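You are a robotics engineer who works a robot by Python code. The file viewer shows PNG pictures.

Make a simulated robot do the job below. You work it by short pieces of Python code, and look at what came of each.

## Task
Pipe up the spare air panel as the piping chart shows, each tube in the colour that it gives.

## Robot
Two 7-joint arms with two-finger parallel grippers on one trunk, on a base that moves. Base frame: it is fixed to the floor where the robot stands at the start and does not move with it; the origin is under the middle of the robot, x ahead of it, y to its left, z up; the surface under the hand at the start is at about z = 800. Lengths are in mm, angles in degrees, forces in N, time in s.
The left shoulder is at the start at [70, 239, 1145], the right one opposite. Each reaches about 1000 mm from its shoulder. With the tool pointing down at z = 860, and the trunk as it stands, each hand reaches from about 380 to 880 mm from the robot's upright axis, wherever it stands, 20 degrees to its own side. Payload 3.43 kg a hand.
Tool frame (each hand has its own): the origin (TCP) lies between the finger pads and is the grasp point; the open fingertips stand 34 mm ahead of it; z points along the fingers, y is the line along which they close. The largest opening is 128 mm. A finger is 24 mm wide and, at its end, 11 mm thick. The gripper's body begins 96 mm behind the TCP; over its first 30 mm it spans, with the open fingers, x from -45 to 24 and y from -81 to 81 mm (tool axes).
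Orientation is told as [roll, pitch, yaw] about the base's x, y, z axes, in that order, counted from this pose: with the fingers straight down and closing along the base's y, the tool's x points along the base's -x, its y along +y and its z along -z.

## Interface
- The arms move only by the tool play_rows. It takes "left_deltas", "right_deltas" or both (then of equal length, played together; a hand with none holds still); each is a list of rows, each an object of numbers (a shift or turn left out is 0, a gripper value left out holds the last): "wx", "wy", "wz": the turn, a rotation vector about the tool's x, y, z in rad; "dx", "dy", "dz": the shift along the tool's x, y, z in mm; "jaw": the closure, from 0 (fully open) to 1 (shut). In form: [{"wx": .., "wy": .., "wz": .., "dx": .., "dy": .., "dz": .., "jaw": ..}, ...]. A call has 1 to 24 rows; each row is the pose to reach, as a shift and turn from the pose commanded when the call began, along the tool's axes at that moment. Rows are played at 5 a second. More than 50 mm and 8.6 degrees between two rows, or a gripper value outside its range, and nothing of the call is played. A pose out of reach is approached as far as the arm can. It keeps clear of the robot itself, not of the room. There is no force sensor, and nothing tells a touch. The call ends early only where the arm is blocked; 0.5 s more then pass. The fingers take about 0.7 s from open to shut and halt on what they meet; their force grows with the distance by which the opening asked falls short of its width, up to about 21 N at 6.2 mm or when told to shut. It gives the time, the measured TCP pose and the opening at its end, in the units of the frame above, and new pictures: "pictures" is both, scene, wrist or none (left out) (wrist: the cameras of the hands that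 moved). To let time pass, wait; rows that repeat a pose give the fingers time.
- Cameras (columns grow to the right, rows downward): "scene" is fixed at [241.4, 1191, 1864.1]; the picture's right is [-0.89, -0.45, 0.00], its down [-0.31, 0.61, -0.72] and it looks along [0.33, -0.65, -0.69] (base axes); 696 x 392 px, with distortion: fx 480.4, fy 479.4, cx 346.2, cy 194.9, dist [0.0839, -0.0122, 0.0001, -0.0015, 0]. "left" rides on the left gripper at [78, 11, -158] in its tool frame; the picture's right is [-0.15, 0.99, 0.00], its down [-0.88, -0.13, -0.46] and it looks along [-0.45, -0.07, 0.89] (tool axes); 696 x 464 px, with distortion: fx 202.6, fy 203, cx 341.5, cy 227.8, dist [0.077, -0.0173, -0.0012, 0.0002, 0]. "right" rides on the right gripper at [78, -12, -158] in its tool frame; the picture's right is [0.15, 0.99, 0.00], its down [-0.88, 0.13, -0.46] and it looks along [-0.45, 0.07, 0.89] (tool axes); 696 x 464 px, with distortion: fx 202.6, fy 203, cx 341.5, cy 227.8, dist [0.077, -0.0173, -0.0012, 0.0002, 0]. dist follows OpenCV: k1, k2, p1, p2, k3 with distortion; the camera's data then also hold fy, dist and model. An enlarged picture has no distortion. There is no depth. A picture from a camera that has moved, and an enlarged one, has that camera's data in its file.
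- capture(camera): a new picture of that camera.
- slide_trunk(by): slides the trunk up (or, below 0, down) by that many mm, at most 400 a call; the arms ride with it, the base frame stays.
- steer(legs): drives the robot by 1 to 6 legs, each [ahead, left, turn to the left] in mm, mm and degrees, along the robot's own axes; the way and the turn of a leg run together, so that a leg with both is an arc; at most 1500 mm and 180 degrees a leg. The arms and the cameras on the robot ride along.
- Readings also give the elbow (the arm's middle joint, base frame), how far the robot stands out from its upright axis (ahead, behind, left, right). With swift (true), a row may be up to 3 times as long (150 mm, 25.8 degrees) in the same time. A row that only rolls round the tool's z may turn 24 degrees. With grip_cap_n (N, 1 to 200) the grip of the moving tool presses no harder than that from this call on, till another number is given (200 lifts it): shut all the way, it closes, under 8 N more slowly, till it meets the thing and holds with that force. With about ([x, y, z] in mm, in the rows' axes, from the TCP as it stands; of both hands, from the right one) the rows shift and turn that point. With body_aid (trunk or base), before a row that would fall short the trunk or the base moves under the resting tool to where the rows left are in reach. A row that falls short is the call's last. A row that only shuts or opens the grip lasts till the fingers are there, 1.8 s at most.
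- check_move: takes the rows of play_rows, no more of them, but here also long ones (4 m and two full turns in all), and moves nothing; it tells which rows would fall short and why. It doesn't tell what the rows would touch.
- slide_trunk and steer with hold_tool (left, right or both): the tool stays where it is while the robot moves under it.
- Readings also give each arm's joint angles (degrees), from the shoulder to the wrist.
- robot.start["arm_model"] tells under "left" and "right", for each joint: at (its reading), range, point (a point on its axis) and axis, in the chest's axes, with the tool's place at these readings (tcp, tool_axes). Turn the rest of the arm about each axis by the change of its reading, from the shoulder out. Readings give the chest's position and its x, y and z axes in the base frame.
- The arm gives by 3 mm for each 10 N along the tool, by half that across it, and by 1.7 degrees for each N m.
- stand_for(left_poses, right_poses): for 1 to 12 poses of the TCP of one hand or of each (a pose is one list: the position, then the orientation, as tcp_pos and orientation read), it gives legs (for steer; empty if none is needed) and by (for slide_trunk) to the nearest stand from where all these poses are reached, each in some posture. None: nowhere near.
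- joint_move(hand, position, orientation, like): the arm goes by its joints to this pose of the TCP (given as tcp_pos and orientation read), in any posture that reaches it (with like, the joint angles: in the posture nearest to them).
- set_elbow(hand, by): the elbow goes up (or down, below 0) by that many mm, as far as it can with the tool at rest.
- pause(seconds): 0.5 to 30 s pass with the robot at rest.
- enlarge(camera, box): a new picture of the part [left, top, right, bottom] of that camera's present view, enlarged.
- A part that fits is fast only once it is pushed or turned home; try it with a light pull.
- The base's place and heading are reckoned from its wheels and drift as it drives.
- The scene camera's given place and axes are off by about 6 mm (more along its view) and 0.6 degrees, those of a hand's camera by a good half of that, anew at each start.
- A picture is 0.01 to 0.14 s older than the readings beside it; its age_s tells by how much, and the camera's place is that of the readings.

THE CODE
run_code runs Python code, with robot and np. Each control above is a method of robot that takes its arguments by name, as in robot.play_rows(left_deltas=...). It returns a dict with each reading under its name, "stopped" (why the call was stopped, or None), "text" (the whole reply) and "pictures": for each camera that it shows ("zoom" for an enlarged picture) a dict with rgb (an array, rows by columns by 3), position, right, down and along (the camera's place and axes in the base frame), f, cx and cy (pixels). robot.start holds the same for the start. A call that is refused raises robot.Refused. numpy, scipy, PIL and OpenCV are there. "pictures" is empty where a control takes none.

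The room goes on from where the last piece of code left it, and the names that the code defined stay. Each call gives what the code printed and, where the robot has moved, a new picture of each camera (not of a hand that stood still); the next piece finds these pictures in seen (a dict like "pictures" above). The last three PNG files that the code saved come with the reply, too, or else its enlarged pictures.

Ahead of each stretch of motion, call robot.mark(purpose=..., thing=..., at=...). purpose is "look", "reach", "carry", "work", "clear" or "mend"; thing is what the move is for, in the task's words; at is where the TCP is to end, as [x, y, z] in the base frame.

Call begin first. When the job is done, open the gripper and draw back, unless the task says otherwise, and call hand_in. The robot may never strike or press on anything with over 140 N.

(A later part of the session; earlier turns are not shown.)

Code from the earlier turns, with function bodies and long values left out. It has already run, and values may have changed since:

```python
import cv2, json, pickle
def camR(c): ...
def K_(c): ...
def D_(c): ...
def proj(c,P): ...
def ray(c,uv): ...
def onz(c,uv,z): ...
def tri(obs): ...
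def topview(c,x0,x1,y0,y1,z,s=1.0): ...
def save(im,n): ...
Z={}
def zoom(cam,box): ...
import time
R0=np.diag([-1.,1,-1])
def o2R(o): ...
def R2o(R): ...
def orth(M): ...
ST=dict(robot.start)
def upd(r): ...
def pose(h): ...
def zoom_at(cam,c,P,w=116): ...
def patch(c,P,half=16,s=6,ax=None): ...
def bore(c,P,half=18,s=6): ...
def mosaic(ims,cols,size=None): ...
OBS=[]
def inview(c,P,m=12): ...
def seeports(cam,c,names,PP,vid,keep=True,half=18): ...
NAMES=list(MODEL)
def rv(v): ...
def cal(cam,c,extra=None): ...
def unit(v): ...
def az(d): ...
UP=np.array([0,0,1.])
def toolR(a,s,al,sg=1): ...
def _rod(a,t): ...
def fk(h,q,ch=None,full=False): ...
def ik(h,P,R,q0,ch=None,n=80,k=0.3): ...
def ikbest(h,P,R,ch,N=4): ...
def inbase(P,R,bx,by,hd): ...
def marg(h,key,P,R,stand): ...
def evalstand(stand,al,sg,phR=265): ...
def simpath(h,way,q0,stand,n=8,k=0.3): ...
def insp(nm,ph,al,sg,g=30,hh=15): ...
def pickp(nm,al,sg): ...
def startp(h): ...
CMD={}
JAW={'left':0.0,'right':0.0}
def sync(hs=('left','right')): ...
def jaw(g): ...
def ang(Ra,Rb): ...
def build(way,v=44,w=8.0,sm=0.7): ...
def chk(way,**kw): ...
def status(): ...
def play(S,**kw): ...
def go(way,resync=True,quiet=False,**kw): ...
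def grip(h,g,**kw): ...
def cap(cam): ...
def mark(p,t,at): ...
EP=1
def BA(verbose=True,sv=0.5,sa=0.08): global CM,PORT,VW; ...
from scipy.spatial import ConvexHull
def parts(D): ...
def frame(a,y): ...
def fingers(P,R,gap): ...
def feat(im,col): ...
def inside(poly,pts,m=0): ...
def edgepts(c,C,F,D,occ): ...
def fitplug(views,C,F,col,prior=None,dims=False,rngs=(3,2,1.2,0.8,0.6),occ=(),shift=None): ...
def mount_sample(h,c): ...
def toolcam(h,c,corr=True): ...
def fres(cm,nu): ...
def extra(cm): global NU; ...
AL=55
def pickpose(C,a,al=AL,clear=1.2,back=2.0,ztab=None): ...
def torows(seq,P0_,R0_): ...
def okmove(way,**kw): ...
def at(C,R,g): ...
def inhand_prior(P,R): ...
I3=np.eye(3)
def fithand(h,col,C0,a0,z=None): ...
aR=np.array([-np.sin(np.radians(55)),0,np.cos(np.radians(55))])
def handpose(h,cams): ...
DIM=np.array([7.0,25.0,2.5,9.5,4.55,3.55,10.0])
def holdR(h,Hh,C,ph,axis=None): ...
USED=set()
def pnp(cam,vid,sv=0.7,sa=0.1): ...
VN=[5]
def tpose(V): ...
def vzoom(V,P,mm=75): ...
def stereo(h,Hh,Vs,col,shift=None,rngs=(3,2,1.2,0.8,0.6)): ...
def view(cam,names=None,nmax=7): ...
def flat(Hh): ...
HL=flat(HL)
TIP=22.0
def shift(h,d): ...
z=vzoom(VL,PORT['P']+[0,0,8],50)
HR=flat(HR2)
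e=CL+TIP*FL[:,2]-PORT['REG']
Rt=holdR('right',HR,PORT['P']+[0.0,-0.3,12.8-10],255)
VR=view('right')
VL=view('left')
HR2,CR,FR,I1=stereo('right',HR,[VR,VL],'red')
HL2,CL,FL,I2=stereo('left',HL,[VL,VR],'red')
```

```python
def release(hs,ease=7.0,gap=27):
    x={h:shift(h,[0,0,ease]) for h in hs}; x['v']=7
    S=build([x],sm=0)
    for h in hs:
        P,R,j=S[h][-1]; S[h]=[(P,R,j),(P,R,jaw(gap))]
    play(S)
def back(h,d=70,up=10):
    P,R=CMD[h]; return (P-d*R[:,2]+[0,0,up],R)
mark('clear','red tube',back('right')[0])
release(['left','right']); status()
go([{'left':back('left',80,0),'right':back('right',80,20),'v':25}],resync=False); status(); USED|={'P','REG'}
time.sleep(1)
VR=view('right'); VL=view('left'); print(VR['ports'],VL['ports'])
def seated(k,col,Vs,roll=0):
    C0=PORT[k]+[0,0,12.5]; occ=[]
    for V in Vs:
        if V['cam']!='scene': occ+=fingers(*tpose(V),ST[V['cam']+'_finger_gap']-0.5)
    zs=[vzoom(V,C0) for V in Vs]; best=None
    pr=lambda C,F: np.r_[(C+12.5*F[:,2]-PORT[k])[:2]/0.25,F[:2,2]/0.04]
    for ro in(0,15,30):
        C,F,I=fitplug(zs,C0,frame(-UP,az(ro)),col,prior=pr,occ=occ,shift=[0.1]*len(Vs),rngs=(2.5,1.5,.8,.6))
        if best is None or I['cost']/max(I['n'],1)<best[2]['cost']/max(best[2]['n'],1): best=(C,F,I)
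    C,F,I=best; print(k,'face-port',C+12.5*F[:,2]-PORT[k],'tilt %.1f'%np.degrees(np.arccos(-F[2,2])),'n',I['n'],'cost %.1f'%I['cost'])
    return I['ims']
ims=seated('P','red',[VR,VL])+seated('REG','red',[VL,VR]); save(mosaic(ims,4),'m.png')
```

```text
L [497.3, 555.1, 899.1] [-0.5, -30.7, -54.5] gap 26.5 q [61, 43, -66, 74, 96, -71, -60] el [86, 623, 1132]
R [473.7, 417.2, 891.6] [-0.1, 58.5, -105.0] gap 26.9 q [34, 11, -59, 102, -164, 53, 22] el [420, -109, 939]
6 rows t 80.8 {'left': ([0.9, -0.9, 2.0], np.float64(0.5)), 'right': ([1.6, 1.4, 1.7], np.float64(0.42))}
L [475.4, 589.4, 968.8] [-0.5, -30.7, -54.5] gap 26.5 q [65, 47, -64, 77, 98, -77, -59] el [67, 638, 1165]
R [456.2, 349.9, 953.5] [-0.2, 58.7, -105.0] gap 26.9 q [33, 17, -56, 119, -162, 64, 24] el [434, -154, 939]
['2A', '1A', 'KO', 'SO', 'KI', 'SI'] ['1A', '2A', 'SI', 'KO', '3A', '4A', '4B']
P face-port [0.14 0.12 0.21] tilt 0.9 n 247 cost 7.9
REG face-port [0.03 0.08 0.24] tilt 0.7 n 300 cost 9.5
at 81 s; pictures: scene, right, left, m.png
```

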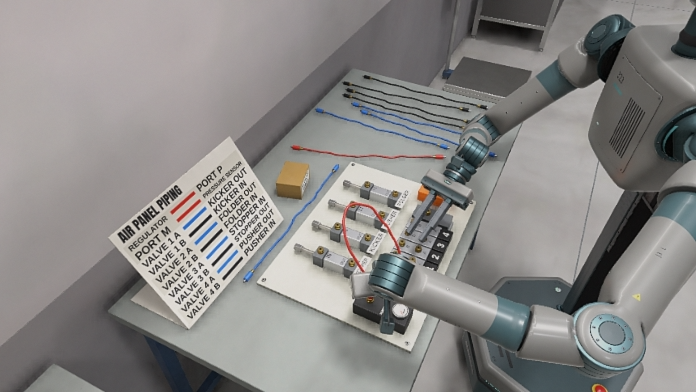

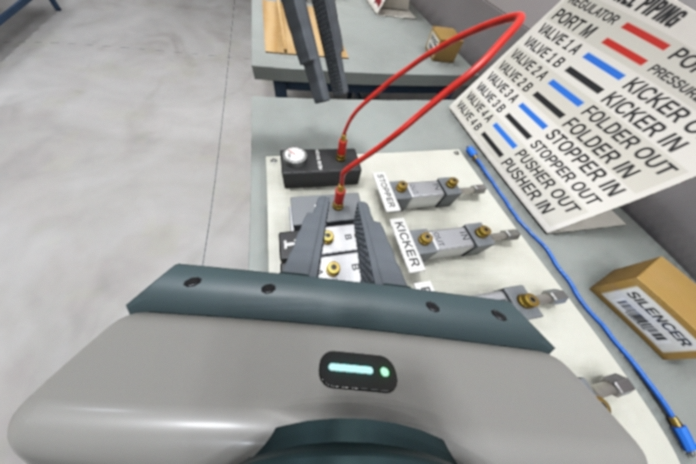

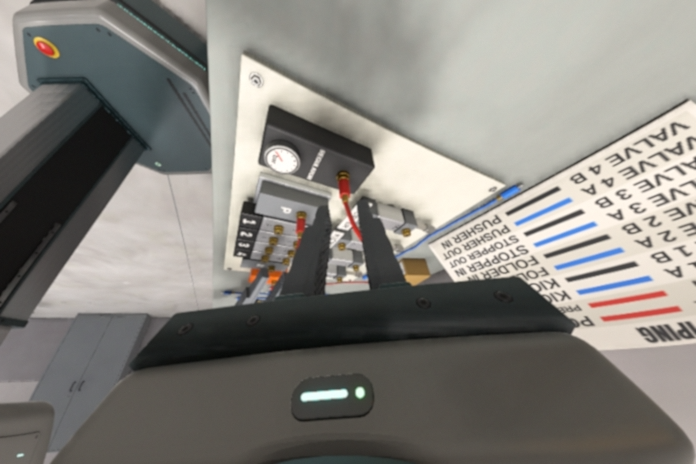

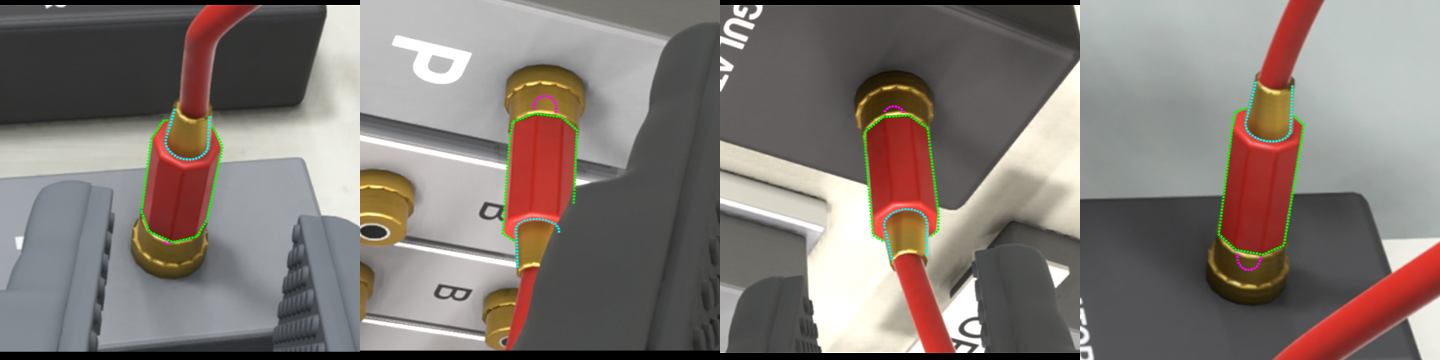

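```python
ZAX=807.2
cs=cap('scene'); VS=view('scene',nmax=10); print(VS['ports'],VS['e'])
print('red arch tip',tri([(cal('right',VR['c'],VR['e']),(520,15)),(cal('scene',cs),(350,204))]))
def lying(C): return lambda C,F: np.r_[(C[2]-ZAX)/0.3,F[2,2]/0.02,F[2,1]/0.05]
LY={}
init={'k1':([515,-332],180),'k2':([521,-376],180),'k3':([562,-452],180),'k4':([505,-501],180),'b1':([400,-221],186),'b2':([453,-299],182),'b3':([561,-191],180),'r1':([555,-124],205)}
ims=[]
vr2=cal('right',Z['r2']); 
for k,(xy,d) in init.items():
    col={'k':'black','b':'blue','r':'red'}[k[0]]; a=az(d)
    C,F,I=fitplug([vr2],[xy[0],xy[1],ZAX],frame(a,np.cross(UP,a)),col,prior=lying(0),rngs=(6,4,3,2,1.2),occ=fingers(np.array([462.5,-243.5,1044.2]),R0,128))
    # start pictures belong to the frame before the turn
    Rz_=rv([0,0,np.radians(0.37)]); C=Rz_@(C-[0.02,0.51,0]); F=Rz_@F
    LY[k]=(C,F); print(k,C,'%.1f'%(np.degrees(np.arctan2(F[1,2],F[0,2]))%360),I['n']); ims.append(cv2.resize(I['ims'][0],(180,180)))
def pickpose2(C,a,back=7.0,zc=800.6,al=AL): return pickpose(C,a,al=al,back=back,ztab=zc,clear=0)
Pg,Rg=pickpose2(LY['k1'][0],LY['k1'][1][:,2]); p,R=pose('right')
way=[{'right':(p+[10,-130,60],R),'rj':30},{'right':(Pg-50*Rg[:,2]+[0,0,5],Rg),'rj':34}]
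okmove(way+[{'right':(Pg,Rg)}]); save(mosaic(ims,8),'m.png')
```

```text
['SO', '1A', '1B', 'SI', '2A', '2B', 'KO', 'KI'] [ 0.   -0.01 -0.02  0.   -0.   -0.  ]
red arch tip (array([ 606.49,  460.11, 1059.87]), [0.9, 0.9])
k1 [ 516.43 -330.54  807.18] 180.4 178
k2 [ 523.23 -374.3   807.16] 176.5 76
k3 [ 563.28 -449.56  807.13] 184.4 127
k4 [ 507.18 -499.18  807.14] 180.0 227
b1 [ 400.95 -220.28  807.23] 175.9 201
b2 [ 454.52 -297.45  807.12] 180.9 187
b3 [ 561.55 -187.95  807.08] 180.8 161
r1 [ 555.98 -123.72  807.1 ] 203.7 167
21 rows; every row is in reach
at 81 s; pictures: scene, m.png
```

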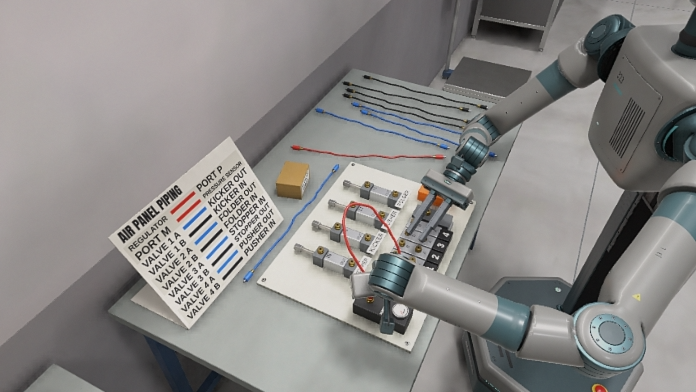

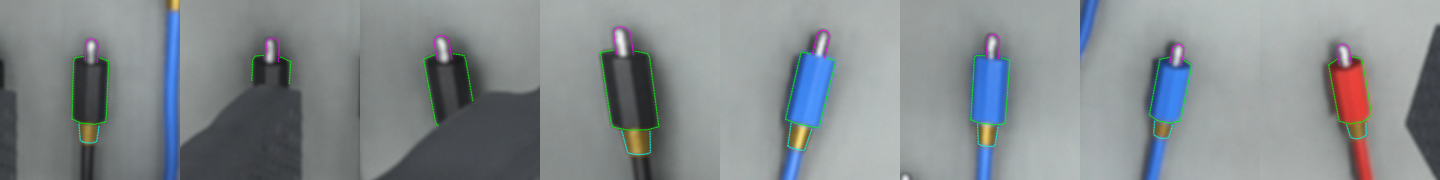

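```python
mark('reach','black tube, first plug',Pg); go(way); status()
def refine_pick(k,col):
    time.sleep(0.8)
    c=cap('right'); V=dict(cam='right',c=c,e=np.zeros(6)); C,F=LY[k]
    z=vzoom(V,C); P,R=tpose(V)
    a=unit([F[0,2],F[1,2],0]); d0=np.degrees(np.arctan2(a[1],a[0]))
    C2,F2,I=fitplug([z],C,F,col,prior=lying(0),rngs=(6,4,3,2,1.2,.8),occ=fingers(P,R,ST['right_finger_gap']))
    print(k,'moved',C2-C,'az %.1f'%(np.degrees(np.arctan2(F2[1,2],F2[0,2]))%360),'n',I['n'],'cost %.1f'%I['cost'],'cam-tcp',P-pose('right')[0])
    save(I['ims'][0],'m.png'); return C2,F2,V
Cp,Fp,V=refine_pick('k1','black')
```

```text
20 rows t 85.9 {'right': ([-1.0, 2.6, 3.9], np.float64(0.29))}
L [475.3, 587.6, 968.0] [-0.4, -30.6, -54.6] gap 26.5 q [66, 48, -65, 77, 99, -76, -60] el [68, 643, 1168]
R [560.8, -327.6, 885.2] [0.1, -35.1, -179.9] gap 32.9 q [20, 76, -36, 93, -83, 103, 39] el [423, -511, 1169]
k1 moved [ 0.3  -1.01  0.1 ] az 180.4 n 124 cost 11.8 cam-tcp [ 0.38 -1.51 -0.92]
at 86 s; pictures: scene, right, m.png
```

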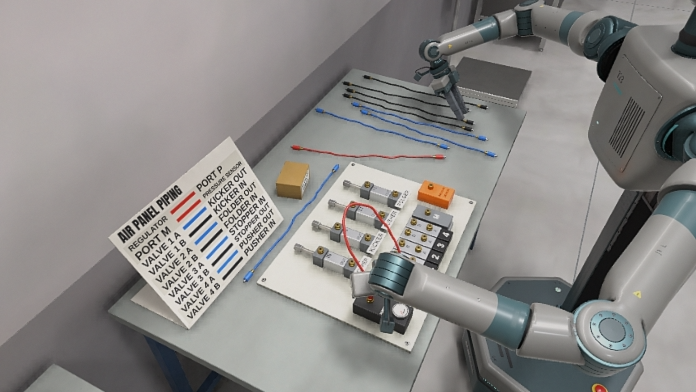

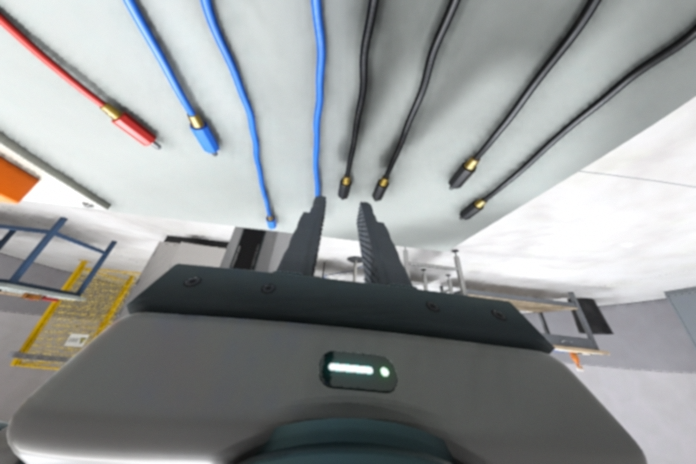

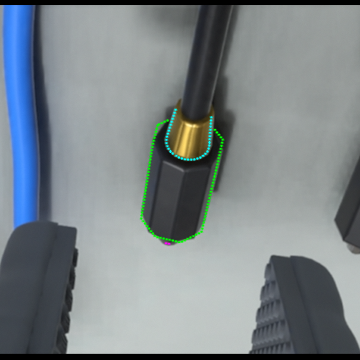

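```python
def do_pick(Cp,Fp,V,thing):
    Pg,Rg=pickpose2(Cp,Fp[:,2]); CMD['right']=tpose(V)
    mark('reach',thing,Pg); go([{'right':(Pg,Rg),'v':18}],resync=False); grip('right',0)
    time.sleep(0.6)
    c=cap('right'); P,R=handpose('right',[cal('right',c) if 0 else c]); g=R.T@(Cp-P); print('expected in tool',g,'pose',P,R2o(R)); return g,R.T@unit([Fp[0,2],Fp[1,2],0])
g,a=do_pick(Cp,Fp,V,'black tube, first plug'); HR=(np.array([g[0],0,g[2]]),unit([a[0],0,a[2]]))
C,F,I=fithand('right','black',HR[0],HR[1]); print(C,np.degrees(np.arctan2(-F[0,2],F[2,2])))
def boxes(h,gap=14):
    s=1 if h=='left' else -1
    return {'rail':((-45,24),(-81,81),(-126,-96)),'house':((-45,30),(-90,90),(-165,-126)),'wrist':((-45,45),(-45,45),(-280,-165)),'cam':((68,112),(s*11-22,s*11+22),(-200,-155)),
            'f1':((-12,12),(gap/2,gap/2+13),(-20,34)),'f2':((-12,12),(-gap/2-13,-gap/2),(-20,34)),'f3':((-13,13),(-gap/2-22,gap/2+22),(-96,-20))}
import itertools
def drawboxes(c,h,P,R,im):
    for b in boxes(h).values():
        V=np.array(list(itertools.product(*b)),float); u=proj(c,V@R.T+P)
        for i in range(8):
            for j in range(i):
                if bin(i^j).count('1')==1: cv2.line(im,tuple(u[i].round().astype(int)),tuple(u[j].round().astype(int)),(255,255,0),1,cv2.LINE_AA)
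    return im
z=cal('scene',zoom('scene',[395,30,505,135])); z2=cal('scene',zoom('scene',[330,240,440,345]))
save(mosaic([drawboxes(z,'right',*pose('right'),z['rgb'].copy()),drawboxes(z2,'left',*pose('left'),z2['rgb'].copy()),I['ims'][0]],3),'m.png')
```

```text
6 rows t 87.5 {'right': ([-1.2, -0.9, -0.8], np.float64(0.38))}
right gap 13.6
expected in tool [ 3.41 -0.9  32.06] pose [ 532.47 -332.24  835.42] [   0.09  -35.27 -179.41]
[ 2.98 -0.11 31.55] 55.08304412989399
at 88 s; pictures: scene, right
```

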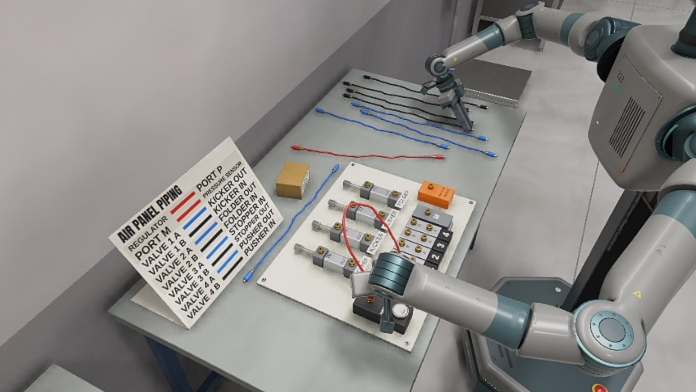

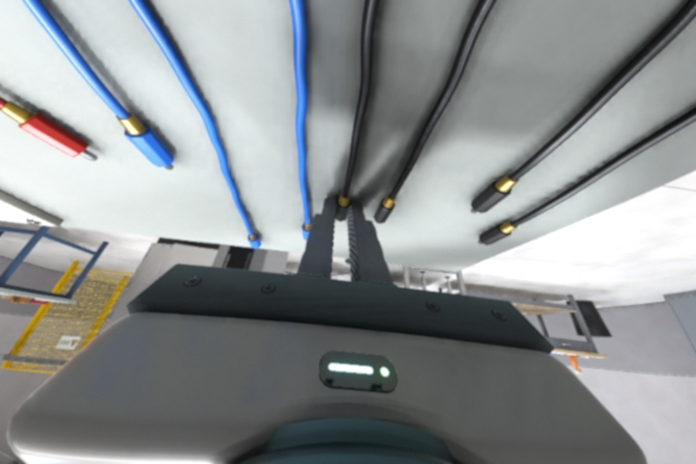

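View /workdir/runs/start0/m.png

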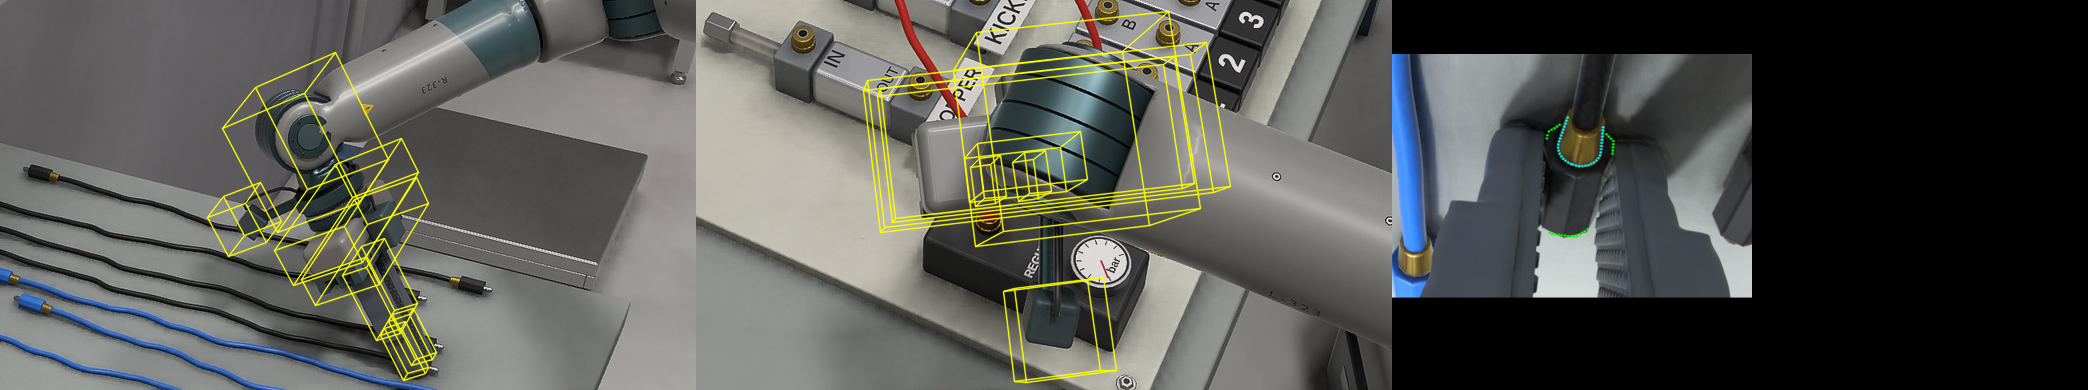

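```python
def lean(t,d): return -(np.cos(np.radians(t))*UP+np.sin(np.radians(t))*az(d))   # pin direction when the plug's rear leans t deg toward azimuth d
def holdT(h,Hh,C,ph,t=0,d=0):
    P,R=holdR(h,Hh,C,ph); Q=rv(np.cross(UP,az(d))*np.radians(t)); R=Q@R
    return np.array(C,float)-R@Hh[0],R
def shaped(S,n=6):
    out={}
    for h,seq in S.items():
        full=[(CMD[h][0],CMD[h][1],JAW[h])]*(n-1)+seq+[seq[-1]]*(n-1); o=[]
        for i in range(len(seq)+n-1):
            w=full[i:i+n]; o.append((np.mean([x[0] for x in w],0),orth(np.mean([x[1] for x in w],0)),float(np.mean([x[2] for x in w]))))
        out[h]=o
    return out
def chkS(*Ss):
    hs=list(Ss[0]); al={h:sum([S[h] for S in Ss],[]) for h in hs}; N=len(al[hs[0]]); idx=np.unique(np.round(np.linspace(0,N-1,min(N,24))).astype(int))
    r=robot.check_move(**{h+'_deltas':torows([al[h][i] for i in idx],*CMD[h]) for h in hs}); print([len(S[hs[0]]) for S in Ss],r['text']); return 'short' not in r['text']
def after(S,fn):
    c,j=dict(CMD),dict(JAW)
    for h in S: CMD[h]=S[h][-1][:2]; JAW[h]=S[h][-1][2]
    try: return fn()
    finally: CMD.update(c); JAW.update(j)
ALL=38; aL=np.array([np.sin(np.radians(ALL)),0,np.cos(np.radians(ALL))]); GL=np.array([5.,0,34.])-8.5*aL
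HL0=(GL,aL); print(GL)
HR=(np.array([3.1,0,31.8]),aR)
sync(); p,R=pose('right'); pl,Rl=pose('left')
S1=build([{'right':(p+[10,0,50],R),'left':(pl+[-25,-5,45],Rl),'v':35},
          {'right':holdT('right',HR,[700,-330,1170],235,30,0),'left':holdR('left',HL0,[420,480,1040],135),'lj':56},
          {'right':holdT('right',HR,[720,-330,1235],240,25,0),'left':holdR('left',HL0,[420,330,1040],140),'n':6}])
HANG=np.array([555,-30,910.])
S2=after(S1,lambda:shaped(build([{'right':holdT('right',HR,[715,-300,1290],245,25,20),'left':holdR('left',HL0,[425,280,1030],140)},
          {'right':holdT('right',HR,[690,-190,1310],258,25,90),'left':holdR('left',HL0,[440,170,1010],140)},
          {'right':holdT('right',HR,[660,-70,1310],270,28,165),'left':holdR('left',HL0,HANG+110*az(140)+[0,0,75],140)}],sm=0.3)))
ok=chkS(S1,S2)
if ok:
    mark('carry','black tube',S2['right'][-1][0]); play(S1); play(S2); status()
```

```text
[-0.23  0.   27.3 ]
[20, 15] every row is in reach
L [456.0, 54.3, 1007.2] [0.4, -37.9, -40.5] gap 55.6 q [62, 10, -78, 126, 45, -81, 39] el [265, 458, 1088]
R [649.2, -95.6, 1326.8] [37.1, 40.5, -61.7] gap 13.5 q [57, 78, -17, 119, -75, 76, -35] el [458, -498, 1255]
at 97 s; pictures: scene, right, left
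```

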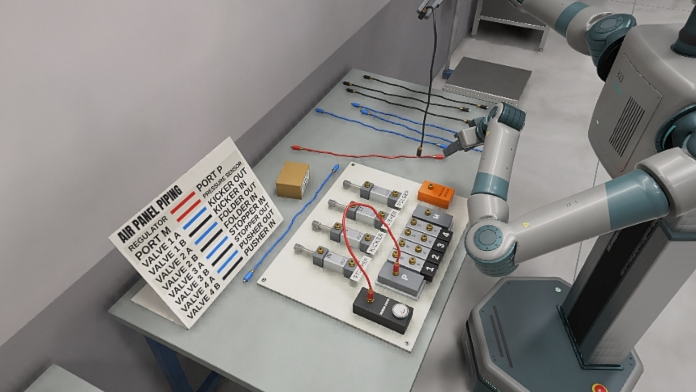

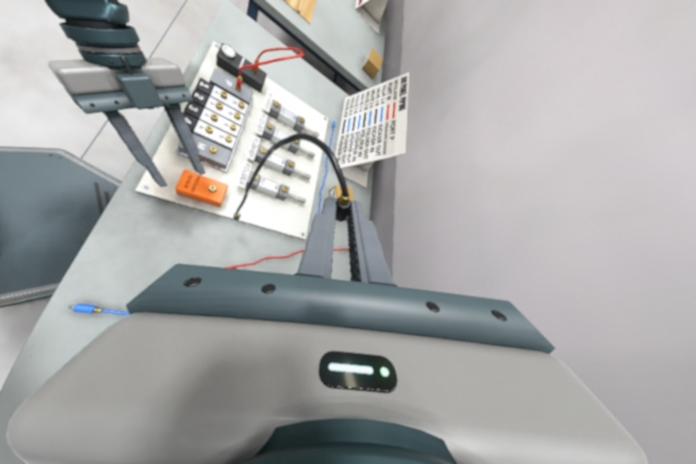

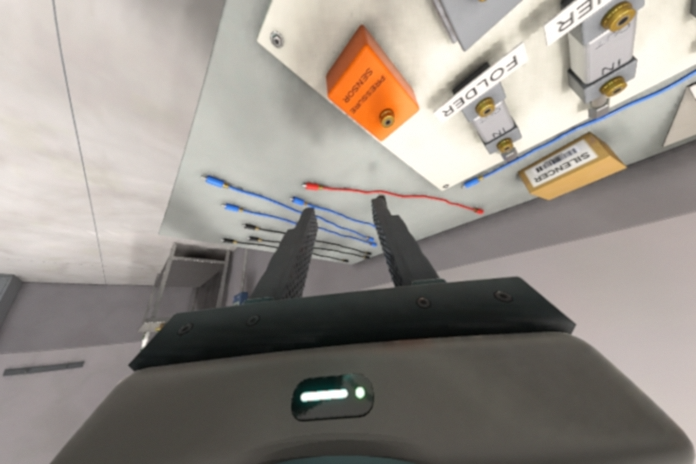

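```python
def hangfit(uvs,col,n=2,wait=0.0):
    cs={k:cal(k,cap(k)) for k in uvs}; C0,e=tri([(cs[k],uv) for k,uv in uvs.items()]); print('rough',C0,e)
    out=[];ims=[]
    for i in range(n):
        zs=[cal(k,zoom_at(k,cs[k],C0,w=60)) for k in uvs]
        # centre on the brass ferrule
        obs=[]
        for z in zs:
            f=feat(z['rgb'],col)['fer']; hsv=cv2.cvtColor(np.ascontiguousarray(z['rgb']),cv2.COLOR_RGB2HSV)
            m=((hsv[...,0]>15)&(hsv[...,0]<32)&(hsv[...,1]>110)&(hsv[...,2]>60)).astype(np.uint8)
            nn,lab,st,cen=cv2.connectedComponentsWithStats(m); u0=proj(z,C0+[0,0,17.5])[0]; sc=z['f']/np.linalg.norm(C0-z['position'])
            cand=[j for j in range(1,nn) if 8*sc*sc<st[j,4]<140*sc*sc]
            if cand: obs.append((z,cen[min(cand,key=lambda j:np.linalg.norm(cen[j]-u0))]))
        if len(obs)>1: Cf,e=tri(obs); C1=Cf-[0,0,17.5]
        else: C1,e=C0,None
        C,F,I=fitplug(zs,C1,frame(-UP,[1,0,0]),col,shift=[2.0]*len(zs),prior=lambda C,F:F[:2,2]/0.1)
        print(C1,e,'fit',C,F[:,2],'sh',(I['sh']/np.array([[z['f']/np.linalg.norm(C-z['position'])] for z in zs])).ravel()); out.append(C); ims+=[cv2.resize(x,(240,240)) for x in I['ims']]
    save(mosaic(ims,6),'m.png'); return np.array(out)
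Cs=hangfit({'scene':(419.5,153),'right':(237,216)},'black',n=3)
```

```text
rough [584.3   19.86 914.45] [0.3, 0.3]
[576.07  15.42 912.65] [0.2, 0.2] fit [576.49  16.43 913.95] [ 0.03  0.02 -1.  ] sh [ 0.18 -0.96 -0.41 -0.65]
[574.41  16.05 911.69] [0.3, 0.3] fit [574.62  17.44 913.12] [ 0.02  0.03 -1.  ] sh [ 0.02 -0.89 -0.41 -0.51]
[574.86  15.6  911.2 ] [0.3, 0.3] fit [575.1   16.9  912.72] [ 0.02  0.03 -1.  ] sh [-0.   -0.84 -0.46 -0.5 ]
at 103 s; pictures: m.png
```

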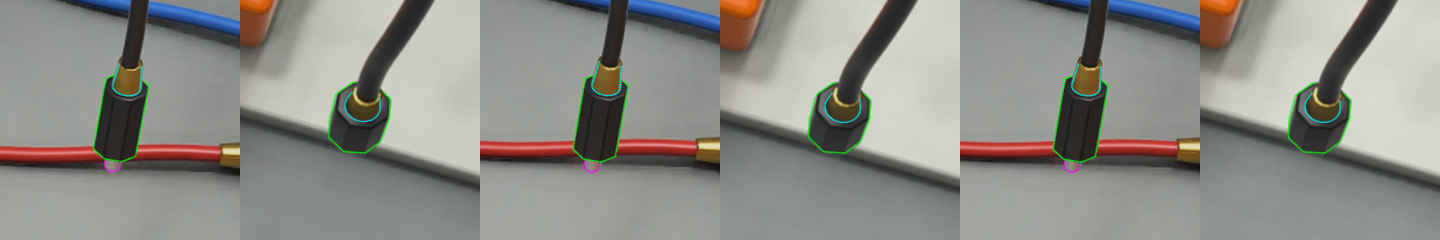

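```python
def grab(Ch,col,thing,ph=140,axis=None):
    Pg,RL=holdR('left',HL0,Ch,ph,axis); sync(['left'])
    way=[{'left':(Pg+45*az(ph)+[0,0,15],RL),'lj':50,'v':36},{'left':(Pg,RL),'v':24}]
    if not okmove(way): return None
    mark('reach',thing,Pg); go(way)
    z=zoom_at('left',toolcam('left',cap('left')),GL,w=80)
    C,F,I=fitplug([toolcam('left',z)],GL,frame(aL,I3[1]),col,occ=fingers(np.zeros(3),I3,50),rngs=(7,5,4,3,2,1.2,.8,.6)); d=C-GL
    print('before closing: along axis %.1f, across %.1f, y %.1f'%(d@aL,d@np.cross(I3[1],aL),d[1]),I['n'])
    if abs(d@aL)>6 or abs(d@np.cross(I3[1],aL))>8 or abs(d[1])>15: save(mosaic(I['ims']+[z['rgb']],2),'m.png'); print('not closing'); return None
    grip('left',0); time.sleep(.5)
    C,F,I2=fithand('left',col,C*[1,0,1],aL); print('left',C,'%.1f'%np.degrees(np.arctan2(F[0,2],F[2,2])))
    save(mosaic(I['ims']+I2['ims'],2),'m.png'); return flat((C,F[:,2]))
HL=grab(Cs[1:].mean(0),'black','black tube, second plug'); status()
```

```text
7 rows; every row is in reach
7 rows t 107.4 {'left': ([-0.3, 1.8, -3.6], np.float64(0.13))}
before closing: along axis 1.7, across -9.1, y -1.2 152
not closing
L [561.5, 29.9, 930.7] [-0.1, -38.1, -39.9] gap 50.2 q [59, 4, -81, 102, 44, -67, 27] el [283, 412, 1065]
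R [649.0, -95.7, 1327.2] [37.1, 40.5, -61.7] gap 13.5 q [58, 78, -17, 119, -75, 76, -34] el [460, -500, 1253]
at 107 s; pictures: scene, left, m.png
```

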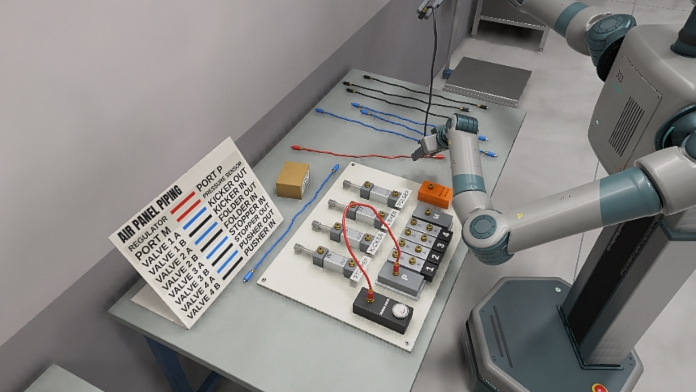

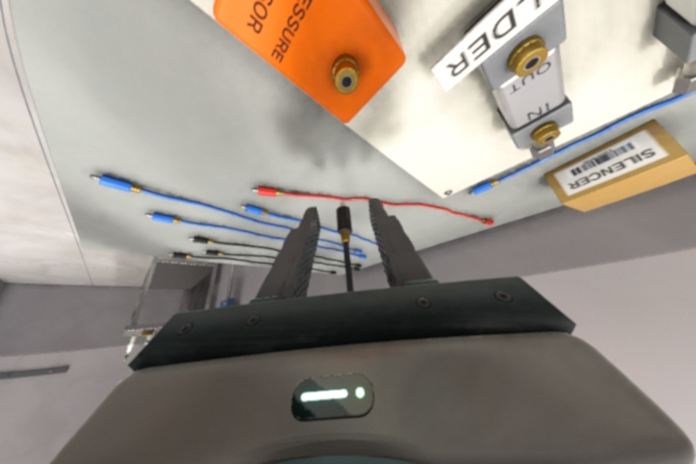

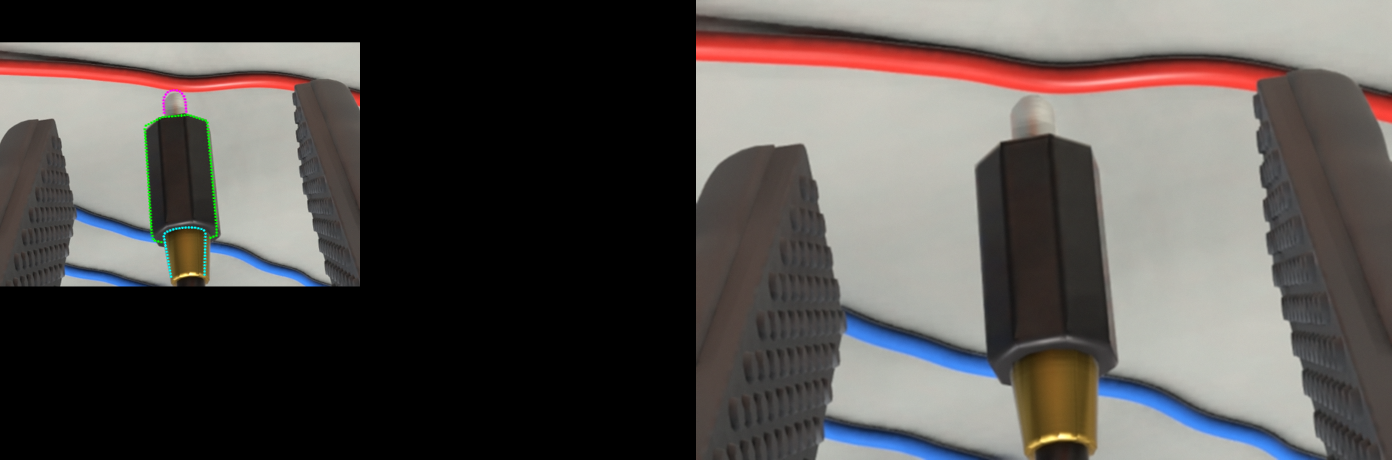

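```python
def closeL(col,d):
    P,R=CMD['left']; P2=P+d
    seq=[(P+d*0.7,R,JAW['left']),(P2,R,jaw(36)),(P2,R,jaw(24)),(P2,R,1.0)] if np.linalg.norm(d)>1.2 else [(P,R,1.0)]
    play({'left':seq}); time.sleep(.6); print('gap',ST['left_finger_gap'],ST['left_tcp_pos'])
    C,F,I2=fithand('left',col,GL,aL); print('left',C,'%.1f'%np.degrees(np.arctan2(F[0,2],F[2,2])),'along %.1f across %.1f'%((C-GL)@aL,(C-GL)@np.cross(I3[1],aL)))
    save(I2['ims'][0],'m.png'); return flat((C,F[:,2]))
HL=closeL('black',np.array([0.3,-1.5,4.2]))
def boxpts(h):
    pts=[]
    for b in boxes(h).values():
        g=[np.linspace(lo,hi,max(2,int((hi-lo)/18)+1)) for lo,hi in b]; pts+=list(itertools.product(*g))
    return np.array(pts)
BP={h:boxpts(h) for h in('left','right')}
def dist_to(h,P,R,W):
    q=(W-P)@R; d=1e9
    for b in boxes(h).values():
        b=np.array(b); d=np.minimum(d,np.linalg.norm(np.maximum(0,np.maximum(b[:,0]-q,q-b[:,1])),axis=1))
    return d
def clear(S):
    out=[]
    for (Pl,Rl,_),(Pr,Rr,_) in zip(S['left'],S['right']):
        out.append((int(dist_to('right',Pr,Rr,BP['left']@Rl.T+Pl).min()),int(np.linalg.norm(Pl+Rl@HL[0]-Pr-Rr@HR[0]))))
    print('hand clearance, plug distance:',out)
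```

```text
gap 14.1 [561.6, 26.4, 936.2]
left [ 4.87  0.52 19.99] 32.7 along -2.6 across 8.5
at 112 s; pictures: scene, left, m.png
```

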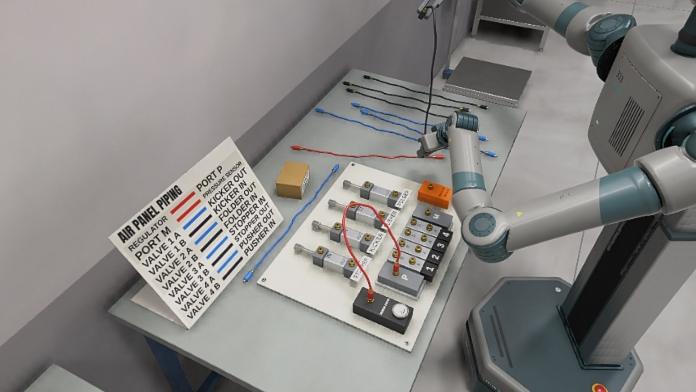

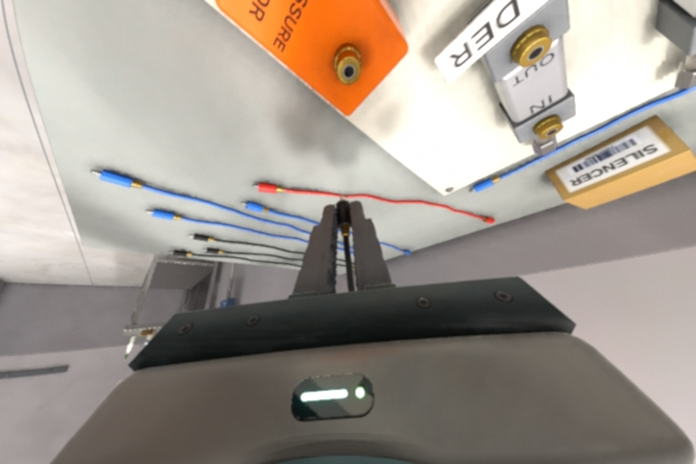

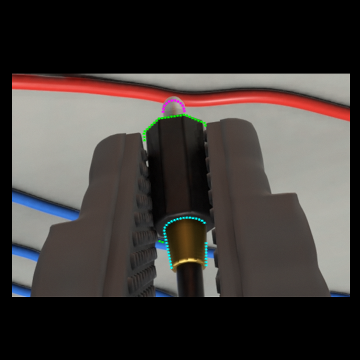

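```python
HL=(GL+1.5*aL,aL)
def hover(h,k,ph,c=14): return holdR(h,HR if h=='right' else HL,PORT[k]+[0,0,TIP+c],ph)
sync()
JOB=dict(R='SO',L='3B',phR=290,phL=178,col='black')
way=[{'left':holdR('left',HL,[560,50,965],145),'right':holdT('right',HR,[665,-10,1290],272,26,168)},
     {'left':holdR('left',HL,[510,235,975],170),'right':holdT('right',HR,[665,290,1080],285,12,200)},
     {'left':hover('left','3B',178,45),'right':holdR('right',HR,PORT['SO']+[10,-25,70],290)},
     {'left':hover('left','3B',178),'right':hover('right','SO',290),'v':22}]
S=build(way,v=40); clear(S); ok=chkS(S)
def measure(full=True):
    global VR,VL,HR,HL,ER,EL,CR,FR,CL,FL
    time.sleep(1.0); col=JOB['col']
    VR=view('right'); VL=view('left'); print(VR['ports'],VR['e'],VL['ports'],VL['e'])
    H1,CR,FR,I1=stereo('right',HR,[VR,VL],col); H2,CL,FL,I2=stereo('left',HL,[VL,VR],col)
    HR,HL=flat(H1),flat(H2)
    ER=CR+TIP*FR[:,2]-PORT[JOB['R']]; EL=CL+TIP*FL[:,2]-PORT[JOB['L']]
    print('tip-port R',ER,'L',EL,'| lag R',tpose(VR)[0]-CMD['right'][0],'L',tpose(VL)[0]-CMD['left'][0])
    save(mosaic(I1['ims']+I2['ims'],4),'m.png')
if ok:
    mark('carry','black tube to STOPPER OUT and valve 3 B',S['right'][-1][0]); play(S); status(); measure()
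```

```text
hand clearance, plug distance: [(262, 398), (242, 366), (223, 336), (207, 313), (193, 293), (179, 273), (167, 255), (158, 238), (153, 223), (151, 211), (147, 201), (140, 193), (131, 183), (120, 175), (109, 170), (91, 169), (77, 172), (66, 178), (59, 185), (55, 191), (54, 193)]
[21] every row is in reach
L [487.3, 299.5, 922.0] [-0.4, -38.2, -2.0] gap 14.1 q [52, 32, -73, 124, 30, -79, 53] el [131, 560, 1049]
R [604.1, 444.4, 916.8] [0.2, 55.0, -69.9] gap 13.5 q [54, 7, -50, 60, -96, 59, -56] el [502, -37, 1045]
[] [0. 0. 0. 0. 0. 0.] ['3A', '2A', '4A', '1A', '3B', '2B', '4B'] [-0.34 -0.05 -0.84  0.01  0.03 -0.13]
right g [ 0.95 -0.38 34.29] angle 57.8 ay -0.001 sd [0.18 0.23 0.26 0.23 0.09] n 177 cost 8.3 | C [596.25 471.12 898.88] axis [0.017, -0.046, -0.999]
left g [ 1.59 -0.25 29.07] angle 39.5 ay 0.009 sd [0.31 0.17 0.17 0.17 0.31] n 134 cost 4.7 | C [504.38 298.3  898.14] axis [-0.023, 0.003, -1.0]
tip-port R [ 1.97 -0.89 13.27] L [-0.6  -1.67 12.5 ] | lag R [ 2.18 -0.53  2.44] L [ 0.19 -1.29 -0.55]
at 120 s; pictures: scene, right, left, m.png
```

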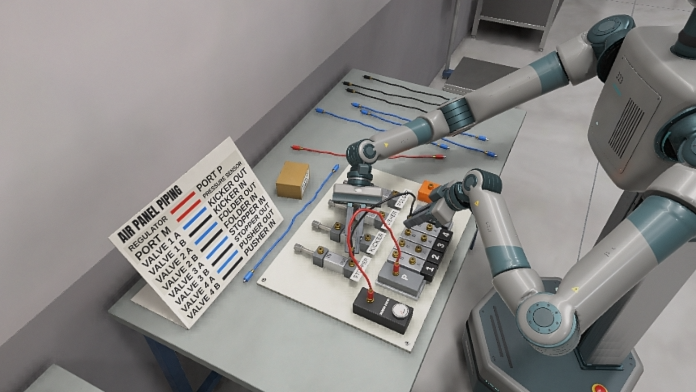

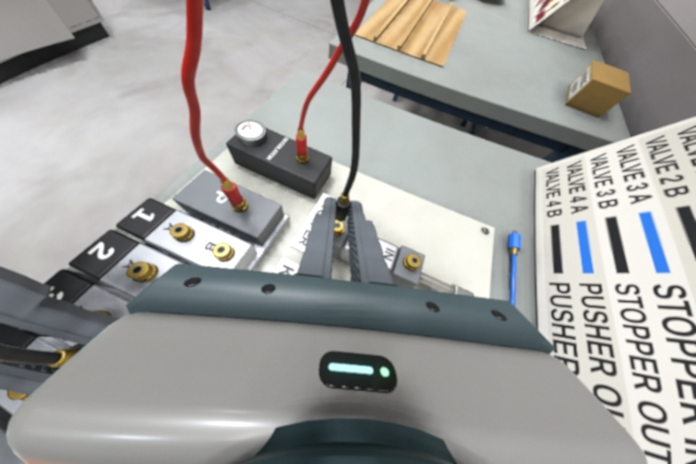

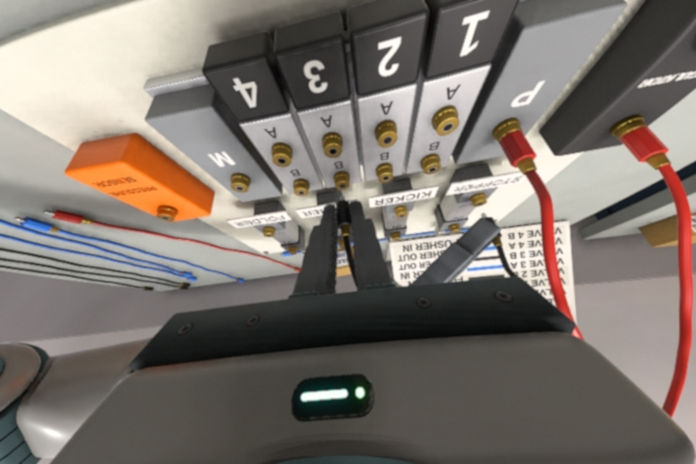

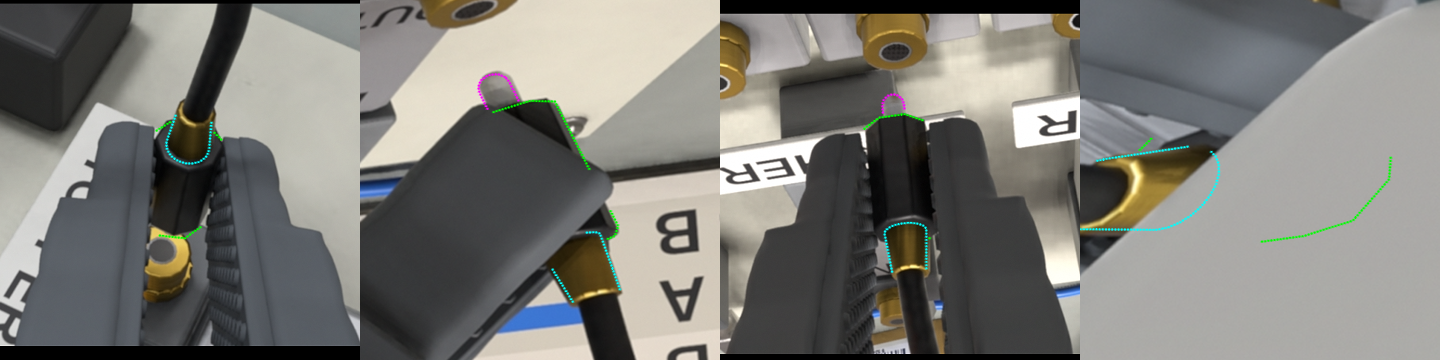

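```python
def seeports(cam,c,names,PP,vid,keep=True,half=18):
    zs=[];ims=[];out={}
    for k in names:
        P=PP[k]
        if not inview(c,P): continue
        z=None
        for zz in zs:
            if inview(zz,P,m=zz['f']*14/np.linalg.norm(P-c['position'])): z=zz;break
        if z is None: z=zoom_at(cam,c,P,w=150); zs.append(z)
        Pc,im,rad,err,sc=bore(z,P,half)
        ok=Pc is not None and err<0.25 and 3.6<rad<4.9 and sc>0.15
        im=cv2.resize(im,(110,110),interpolation=cv2.INTER_AREA)
        cv2.putText(im,k+(' %.1f'%rad if ok else ' X%.1f'%rad),(2,12),0,.45,(255,0,0),1); ims.append(im)
        if ok:
            out[k]=Pc; d=camR(c)@(Pc-c['position']); d/=np.linalg.norm(d)
            if keep: OBS.append(dict(cam=cam,vid=vid,pos=np.array(c['position']),R=camR(c),k=k,d=d))
    return out,ims
HOUSE={'right':[[(126,308),(177,262),(523,300),(556,350),(340,400)],[(118,316),(556,345),(696,445),(696,464),(8,464),(6,428)]],
       'left':[[(128,366),(165,310),(522,275),(577,325),(340,400)],[(140,362),(575,328),(696,448),(696,464),(48,464)]]}
def house(V):
    cc=cal(V['cam'],V['c'],V['e']); out=[]
    for poly in HOUSE[V['cam']]:
        d=ray(cc,poly); d=d/(d@camR(cc)[2])[:,None]; out.append(np.vstack([cc['position']+d*38,cc['position']+d*40]))
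    return out
def boxverts(h,P,R):
    s=1 if h=='left' else -1
    B=[((-40,22),(-68,68),(-165,-96)),((-42,42),(-42,42),(-280,-165)),((72,106),(s*11-16,s*11+16),(-195,-158))]
    return [np.array(list(itertools.product(*b)),float)@R.T+P for b in B]
def segdist(a,b,c,d):
    t=np.linspace(0,1,60)[:,None]; X=a+(b-a)*t; u=np.clip((X-c)@(d-c)/((d-c)@(d-c)),0,1)[:,None]; return np.linalg.norm(X-c-(d-c)*u,axis=1).min()
def armhides(pos,C):
    for h in('left','right'):
        pts=fk(h,ST[h+'_joint angles'],full=True)[2]
        for i,j,r in((1,3,62),(3,4,60),(4,5,45)):
            if segdist(pos,C,pts[i],pts[j])<r+5: return True
    return False
def occl(V,Vs):
    poses={h:pose(h) for h in('left','right')}
    for W in Vs:
        if W['cam']!='scene': poses[W['cam']]=tpose(W)
    occ=[]
    for h,(P,R) in poses.items():
        occ+=fingers(P,R,ST[h+'_finger_gap']-0.5)
        occ+=house(V) if h==V['cam'] else boxverts(h,P,R)
    return occ
_edgepts=edgepts
def edgepts(c,C,F,D,occ): return _edgepts(c,C,F,D,c.get('occ',occ))
def usable(C,F,Vs,allV=None):
    zs=[]
    for V in Vs:
        cc=cal(V['cam'],V['c'],V['e'])
        if not inview(cc,C,6) or (V is not Vs[0] and armhides(cc['position']+unit(C-cc['position'])*60,C)): continue
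        z=vzoom(V,C); z['occ']=occl(V,allV or Vs); z['cam']=V['cam']
        if sum(len(e[3]) for e in edgepts(z,C,F,DIM,())[0])>=20: zs.append(z)
    return zs
def stereo(h,Hh,Vs,col,rngs=(3,2,1.2,0.8,0.6),skip=()):
    P,R=tpose(Vs[0]); C=P+R@Hh[0]; F=R@frame(Hh[1],I3[1]); C0=C.copy(); a0=F[:,2].copy()
    zs=usable(C,F,[V for V in Vs if V['cam'] not in skip],Vs); pr0=inhand_prior(P,R)
    pr=lambda C,F: np.r_[pr0(C,F),(C-C0)/3.0,(F[:,2]-a0)/0.06]
    C,F,I=fitplug(zs,C,F,col,prior=pr,shift=[0]+[0.3]*(len(zs)-1),rngs=rngs)
    g=R.T@(C-P); a=R.T@F[:,2]
    print(h,[z['cam'] for z in zs],'g',g,'angle %.1f'%np.degrees(np.arctan2(abs(a[0]),a[2])),'sd',I['sd'][:3],'n',I['n'],'cost %.1f'%I['cost'],'axis',F[:,2].round(3).tolist())
    return (g,a),C,F,I
def measure(skipR=(),skipL=()):
    global VR,VL,VS,HR,HL,ER,EL,CR,FR,CL,FL
    time.sleep(1.0); col=JOB['col']
    VR=view('right'); VL=view('left'); VS=dict(cam='scene',c=cap('scene'),e=np.zeros(6)); print(VR['ports'],VR['e'],VL['ports'],VL['e'])
    H1,CR,FR,I1=stereo('right',HR,[VR,VL,VS],col,skip=skipR); H2,CL,FL,I2=stereo('left',HL,[VL,VR,VS],col,skip=skipL)
    HR,HL=flat(H1),flat(H2)
    ER=CR+TIP*FR[:,2]-PORT[JOB['R']]; EL=CL+TIP*FL[:,2]-PORT[JOB['L']]
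    print('tip-port R',ER,'L',EL,'| lag R',tpose(VR)[0]-CMD['right'][0],'L',tpose(VL)[0]-CMD['left'][0])
    sz=(290,290); pad=lambda L:[cv2.resize(i,sz,interpolation=cv2.INTER_AREA) for i in L]+[np.zeros((*sz,3),np.uint8)]*(3-len(L))
    save(mosaic(pad(I1['ims'])+pad(I2['ims']),3),'m.png')
measure()
```

```text
[] [0. 0. 0. 0. 0. 0.] ['3A', '2A', '4A', '1A', '3B', '2B', '4B'] [-0.32 -0.04 -0.85  0.    0.02 -0.14]
right ['right', 'left', 'scene'] g [ 1.01 -0.71 33.96] angle 58.0 sd [0.14 0.19 0.22] n 231 cost 11.3 axis [0.011, -0.051, -0.999]
left ['left', 'right'] g [ 1.55 -0.22 29.19] angle 39.4 sd [0.3  0.16 0.17] n 126 cost 4.1 axis [-0.022, 0.001, -1.0]
tip-port R [ 1.6  -1.35 13.51] L [-0.48 -1.68 12.45] | lag R [ 2.18 -0.53  2.44] L [ 0.19 -1.28 -0.52]
at 120 s; pictures: m.png
```

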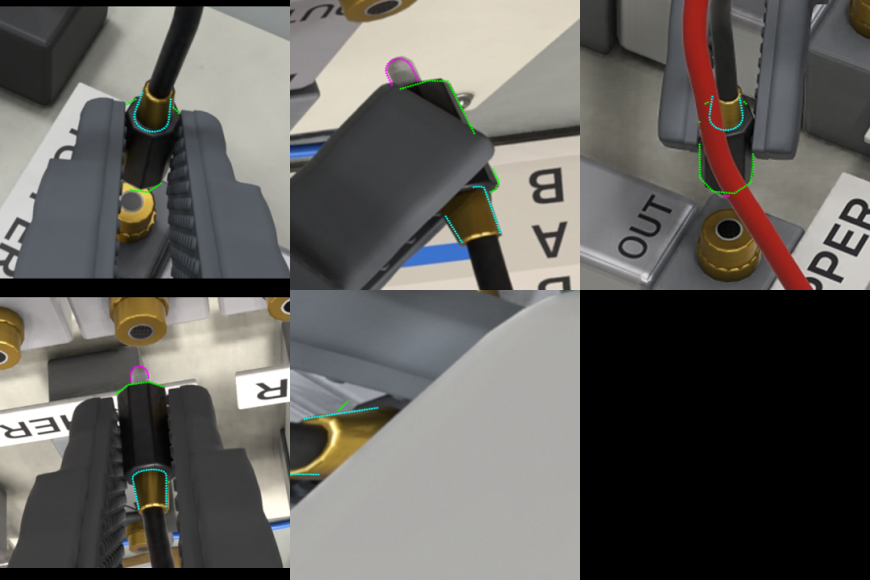

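```python
print(len(VR['ims']))
def hidden(pos,X,occ,m=0.7):
    X=np.atleast_2d(X); hid=np.zeros(len(X),bool)
    for V in occ:
        E=ConvexHull(V).equations; A,b=E[:,:3],E[:,3]-m; d=pos-X; num=-(X@A.T+b); den=d@A.T
        with np.errstate(divide='ignore',invalid='ignore'): tt=num/den
        t0=np.max(np.where(den<0,tt,0),1); t1=np.min(np.where(den>0,tt,1),1); hid|=t1>np.maximum(t0,0)
    return hid
def view(cam,names=None,nmax=7):
    c=cap(cam); vid=cam+str(VN[0]); VN[0]+=1; cc=cal(cam,c); V=dict(cam=cam,c=c,vid=vid,e=np.zeros(6)); occ=occl(V,[V]); ks=[]
    for k in (names or NAMES):
        if k in USED or not inview(cc,PORT[k]) or -unit(PORT[k]-cc['position'])[2]<0.33: continue
        if hidden(cc['position'],PORT[k]+np.array([[0,0,0],[4,0,0],[-4,0,0],[0,4,0],[0,-4,0]]),occ,0).any(): continue
        ks.append(k)
    ks=sorted(ks,key=lambda k:np.linalg.norm(PORT[k]-cc['position']))[:nmax]
    PP={k:onz(c,proj(cc,PORT[k])[0],PORT[k][2]) for k in ks}
    out,ims=seeports(cam,c,ks,PP,vid,half=13)
    for o in OBS: o.setdefault('ep',EP)
    V.update(e=pnp(cam,vid),ports=list(out),ims=ims); return V
measure(skipR=('scene',))
```

```text
0
['1B', 'SI', '2A', '1A'] [-0.77  0.51  1.   -0.02 -0.01 -0.02] ['3A', '2A', '4A', '1A', '3B', '2B', '4B'] [-0.32 -0.05 -0.84  0.    0.02 -0.14]
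right ['right', 'left'] g [ 2.06 -0.17 33.46] angle 57.9 sd [0.17 0.21 0.25] n 187 cost 7.6 axis [0.019, -0.047, -0.999]
left ['left', 'right'] g [ 1.51 -0.24 29.29] angle 39.6 sd [0.29 0.16 0.17] n 127 cost 3.9 axis [-0.026, 0.003, -1.0]
tip-port R [ 1.64 -1.23 13.4 ] L [-0.47 -1.67 12.39] | lag R [ 1.59 -0.86  1.19] L [ 0.19 -1.28 -0.53]
at 120 s; pictures: m.png
```

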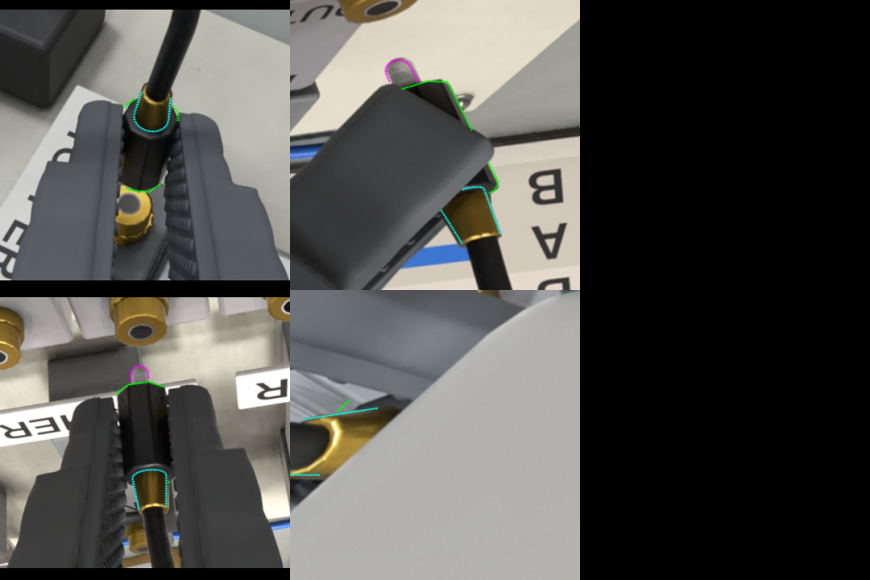

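```python
def settle(c=3.0,**kw):
    CMD['right']=tpose(VR); CMD['left']=tpose(VL)
    go([{'left':hover('left',JOB['L'],JOB['phL'],c),'right':hover('right',JOB['R'],JOB['phR'],c),'v':6,'w':3}],resync=False,quiet=True); measure(**kw)
settle(skipR=('scene',)); status()
```

```text
['1B', 'SI', '2A', '1A'] [ 0.01  0.37 -0.02 -0.04  0.02  0.02] ['3A', '2A', '4A', '1A', '3B', '2B', '4B'] [-0.21 -0.35  1.48 -0.01  0.06 -0.11]
right ['right', 'left'] g [ 1.93 -0.11 33.77] angle 58.0 sd [0.16 0.21 0.23] n 188 cost 7.3 axis [-0.001, 0.003, -1.0]
left ['left', 'right'] g [ 1.1  -0.17 30.34] angle 39.5 sd [0.23 0.16 0.12] n 178 cost 5.9 axis [0.001, 0.012, -1.0]
tip-port R [-0.39 -0.2   2.1 ] L [ 0.07 -0.44  2.76] | lag R [-0.26 -0.53 -0.77] L [-0.92 -0.92  0.32]
L [485.1, 299.5, 912.1] [0.4, -39.7, -2.1] gap 14.1 q [50, 32, -74, 124, 26, -78, 53] el [119, 560, 1042]
R [603.4, 444.5, 904.3] [-0.3, 58.1, -70.1] gap 13.5 q [52, 6, -48, 58, -93, 58, -60] el [495, -36, 1033]
at 122 s; pictures: scene, right, left, m.png
```

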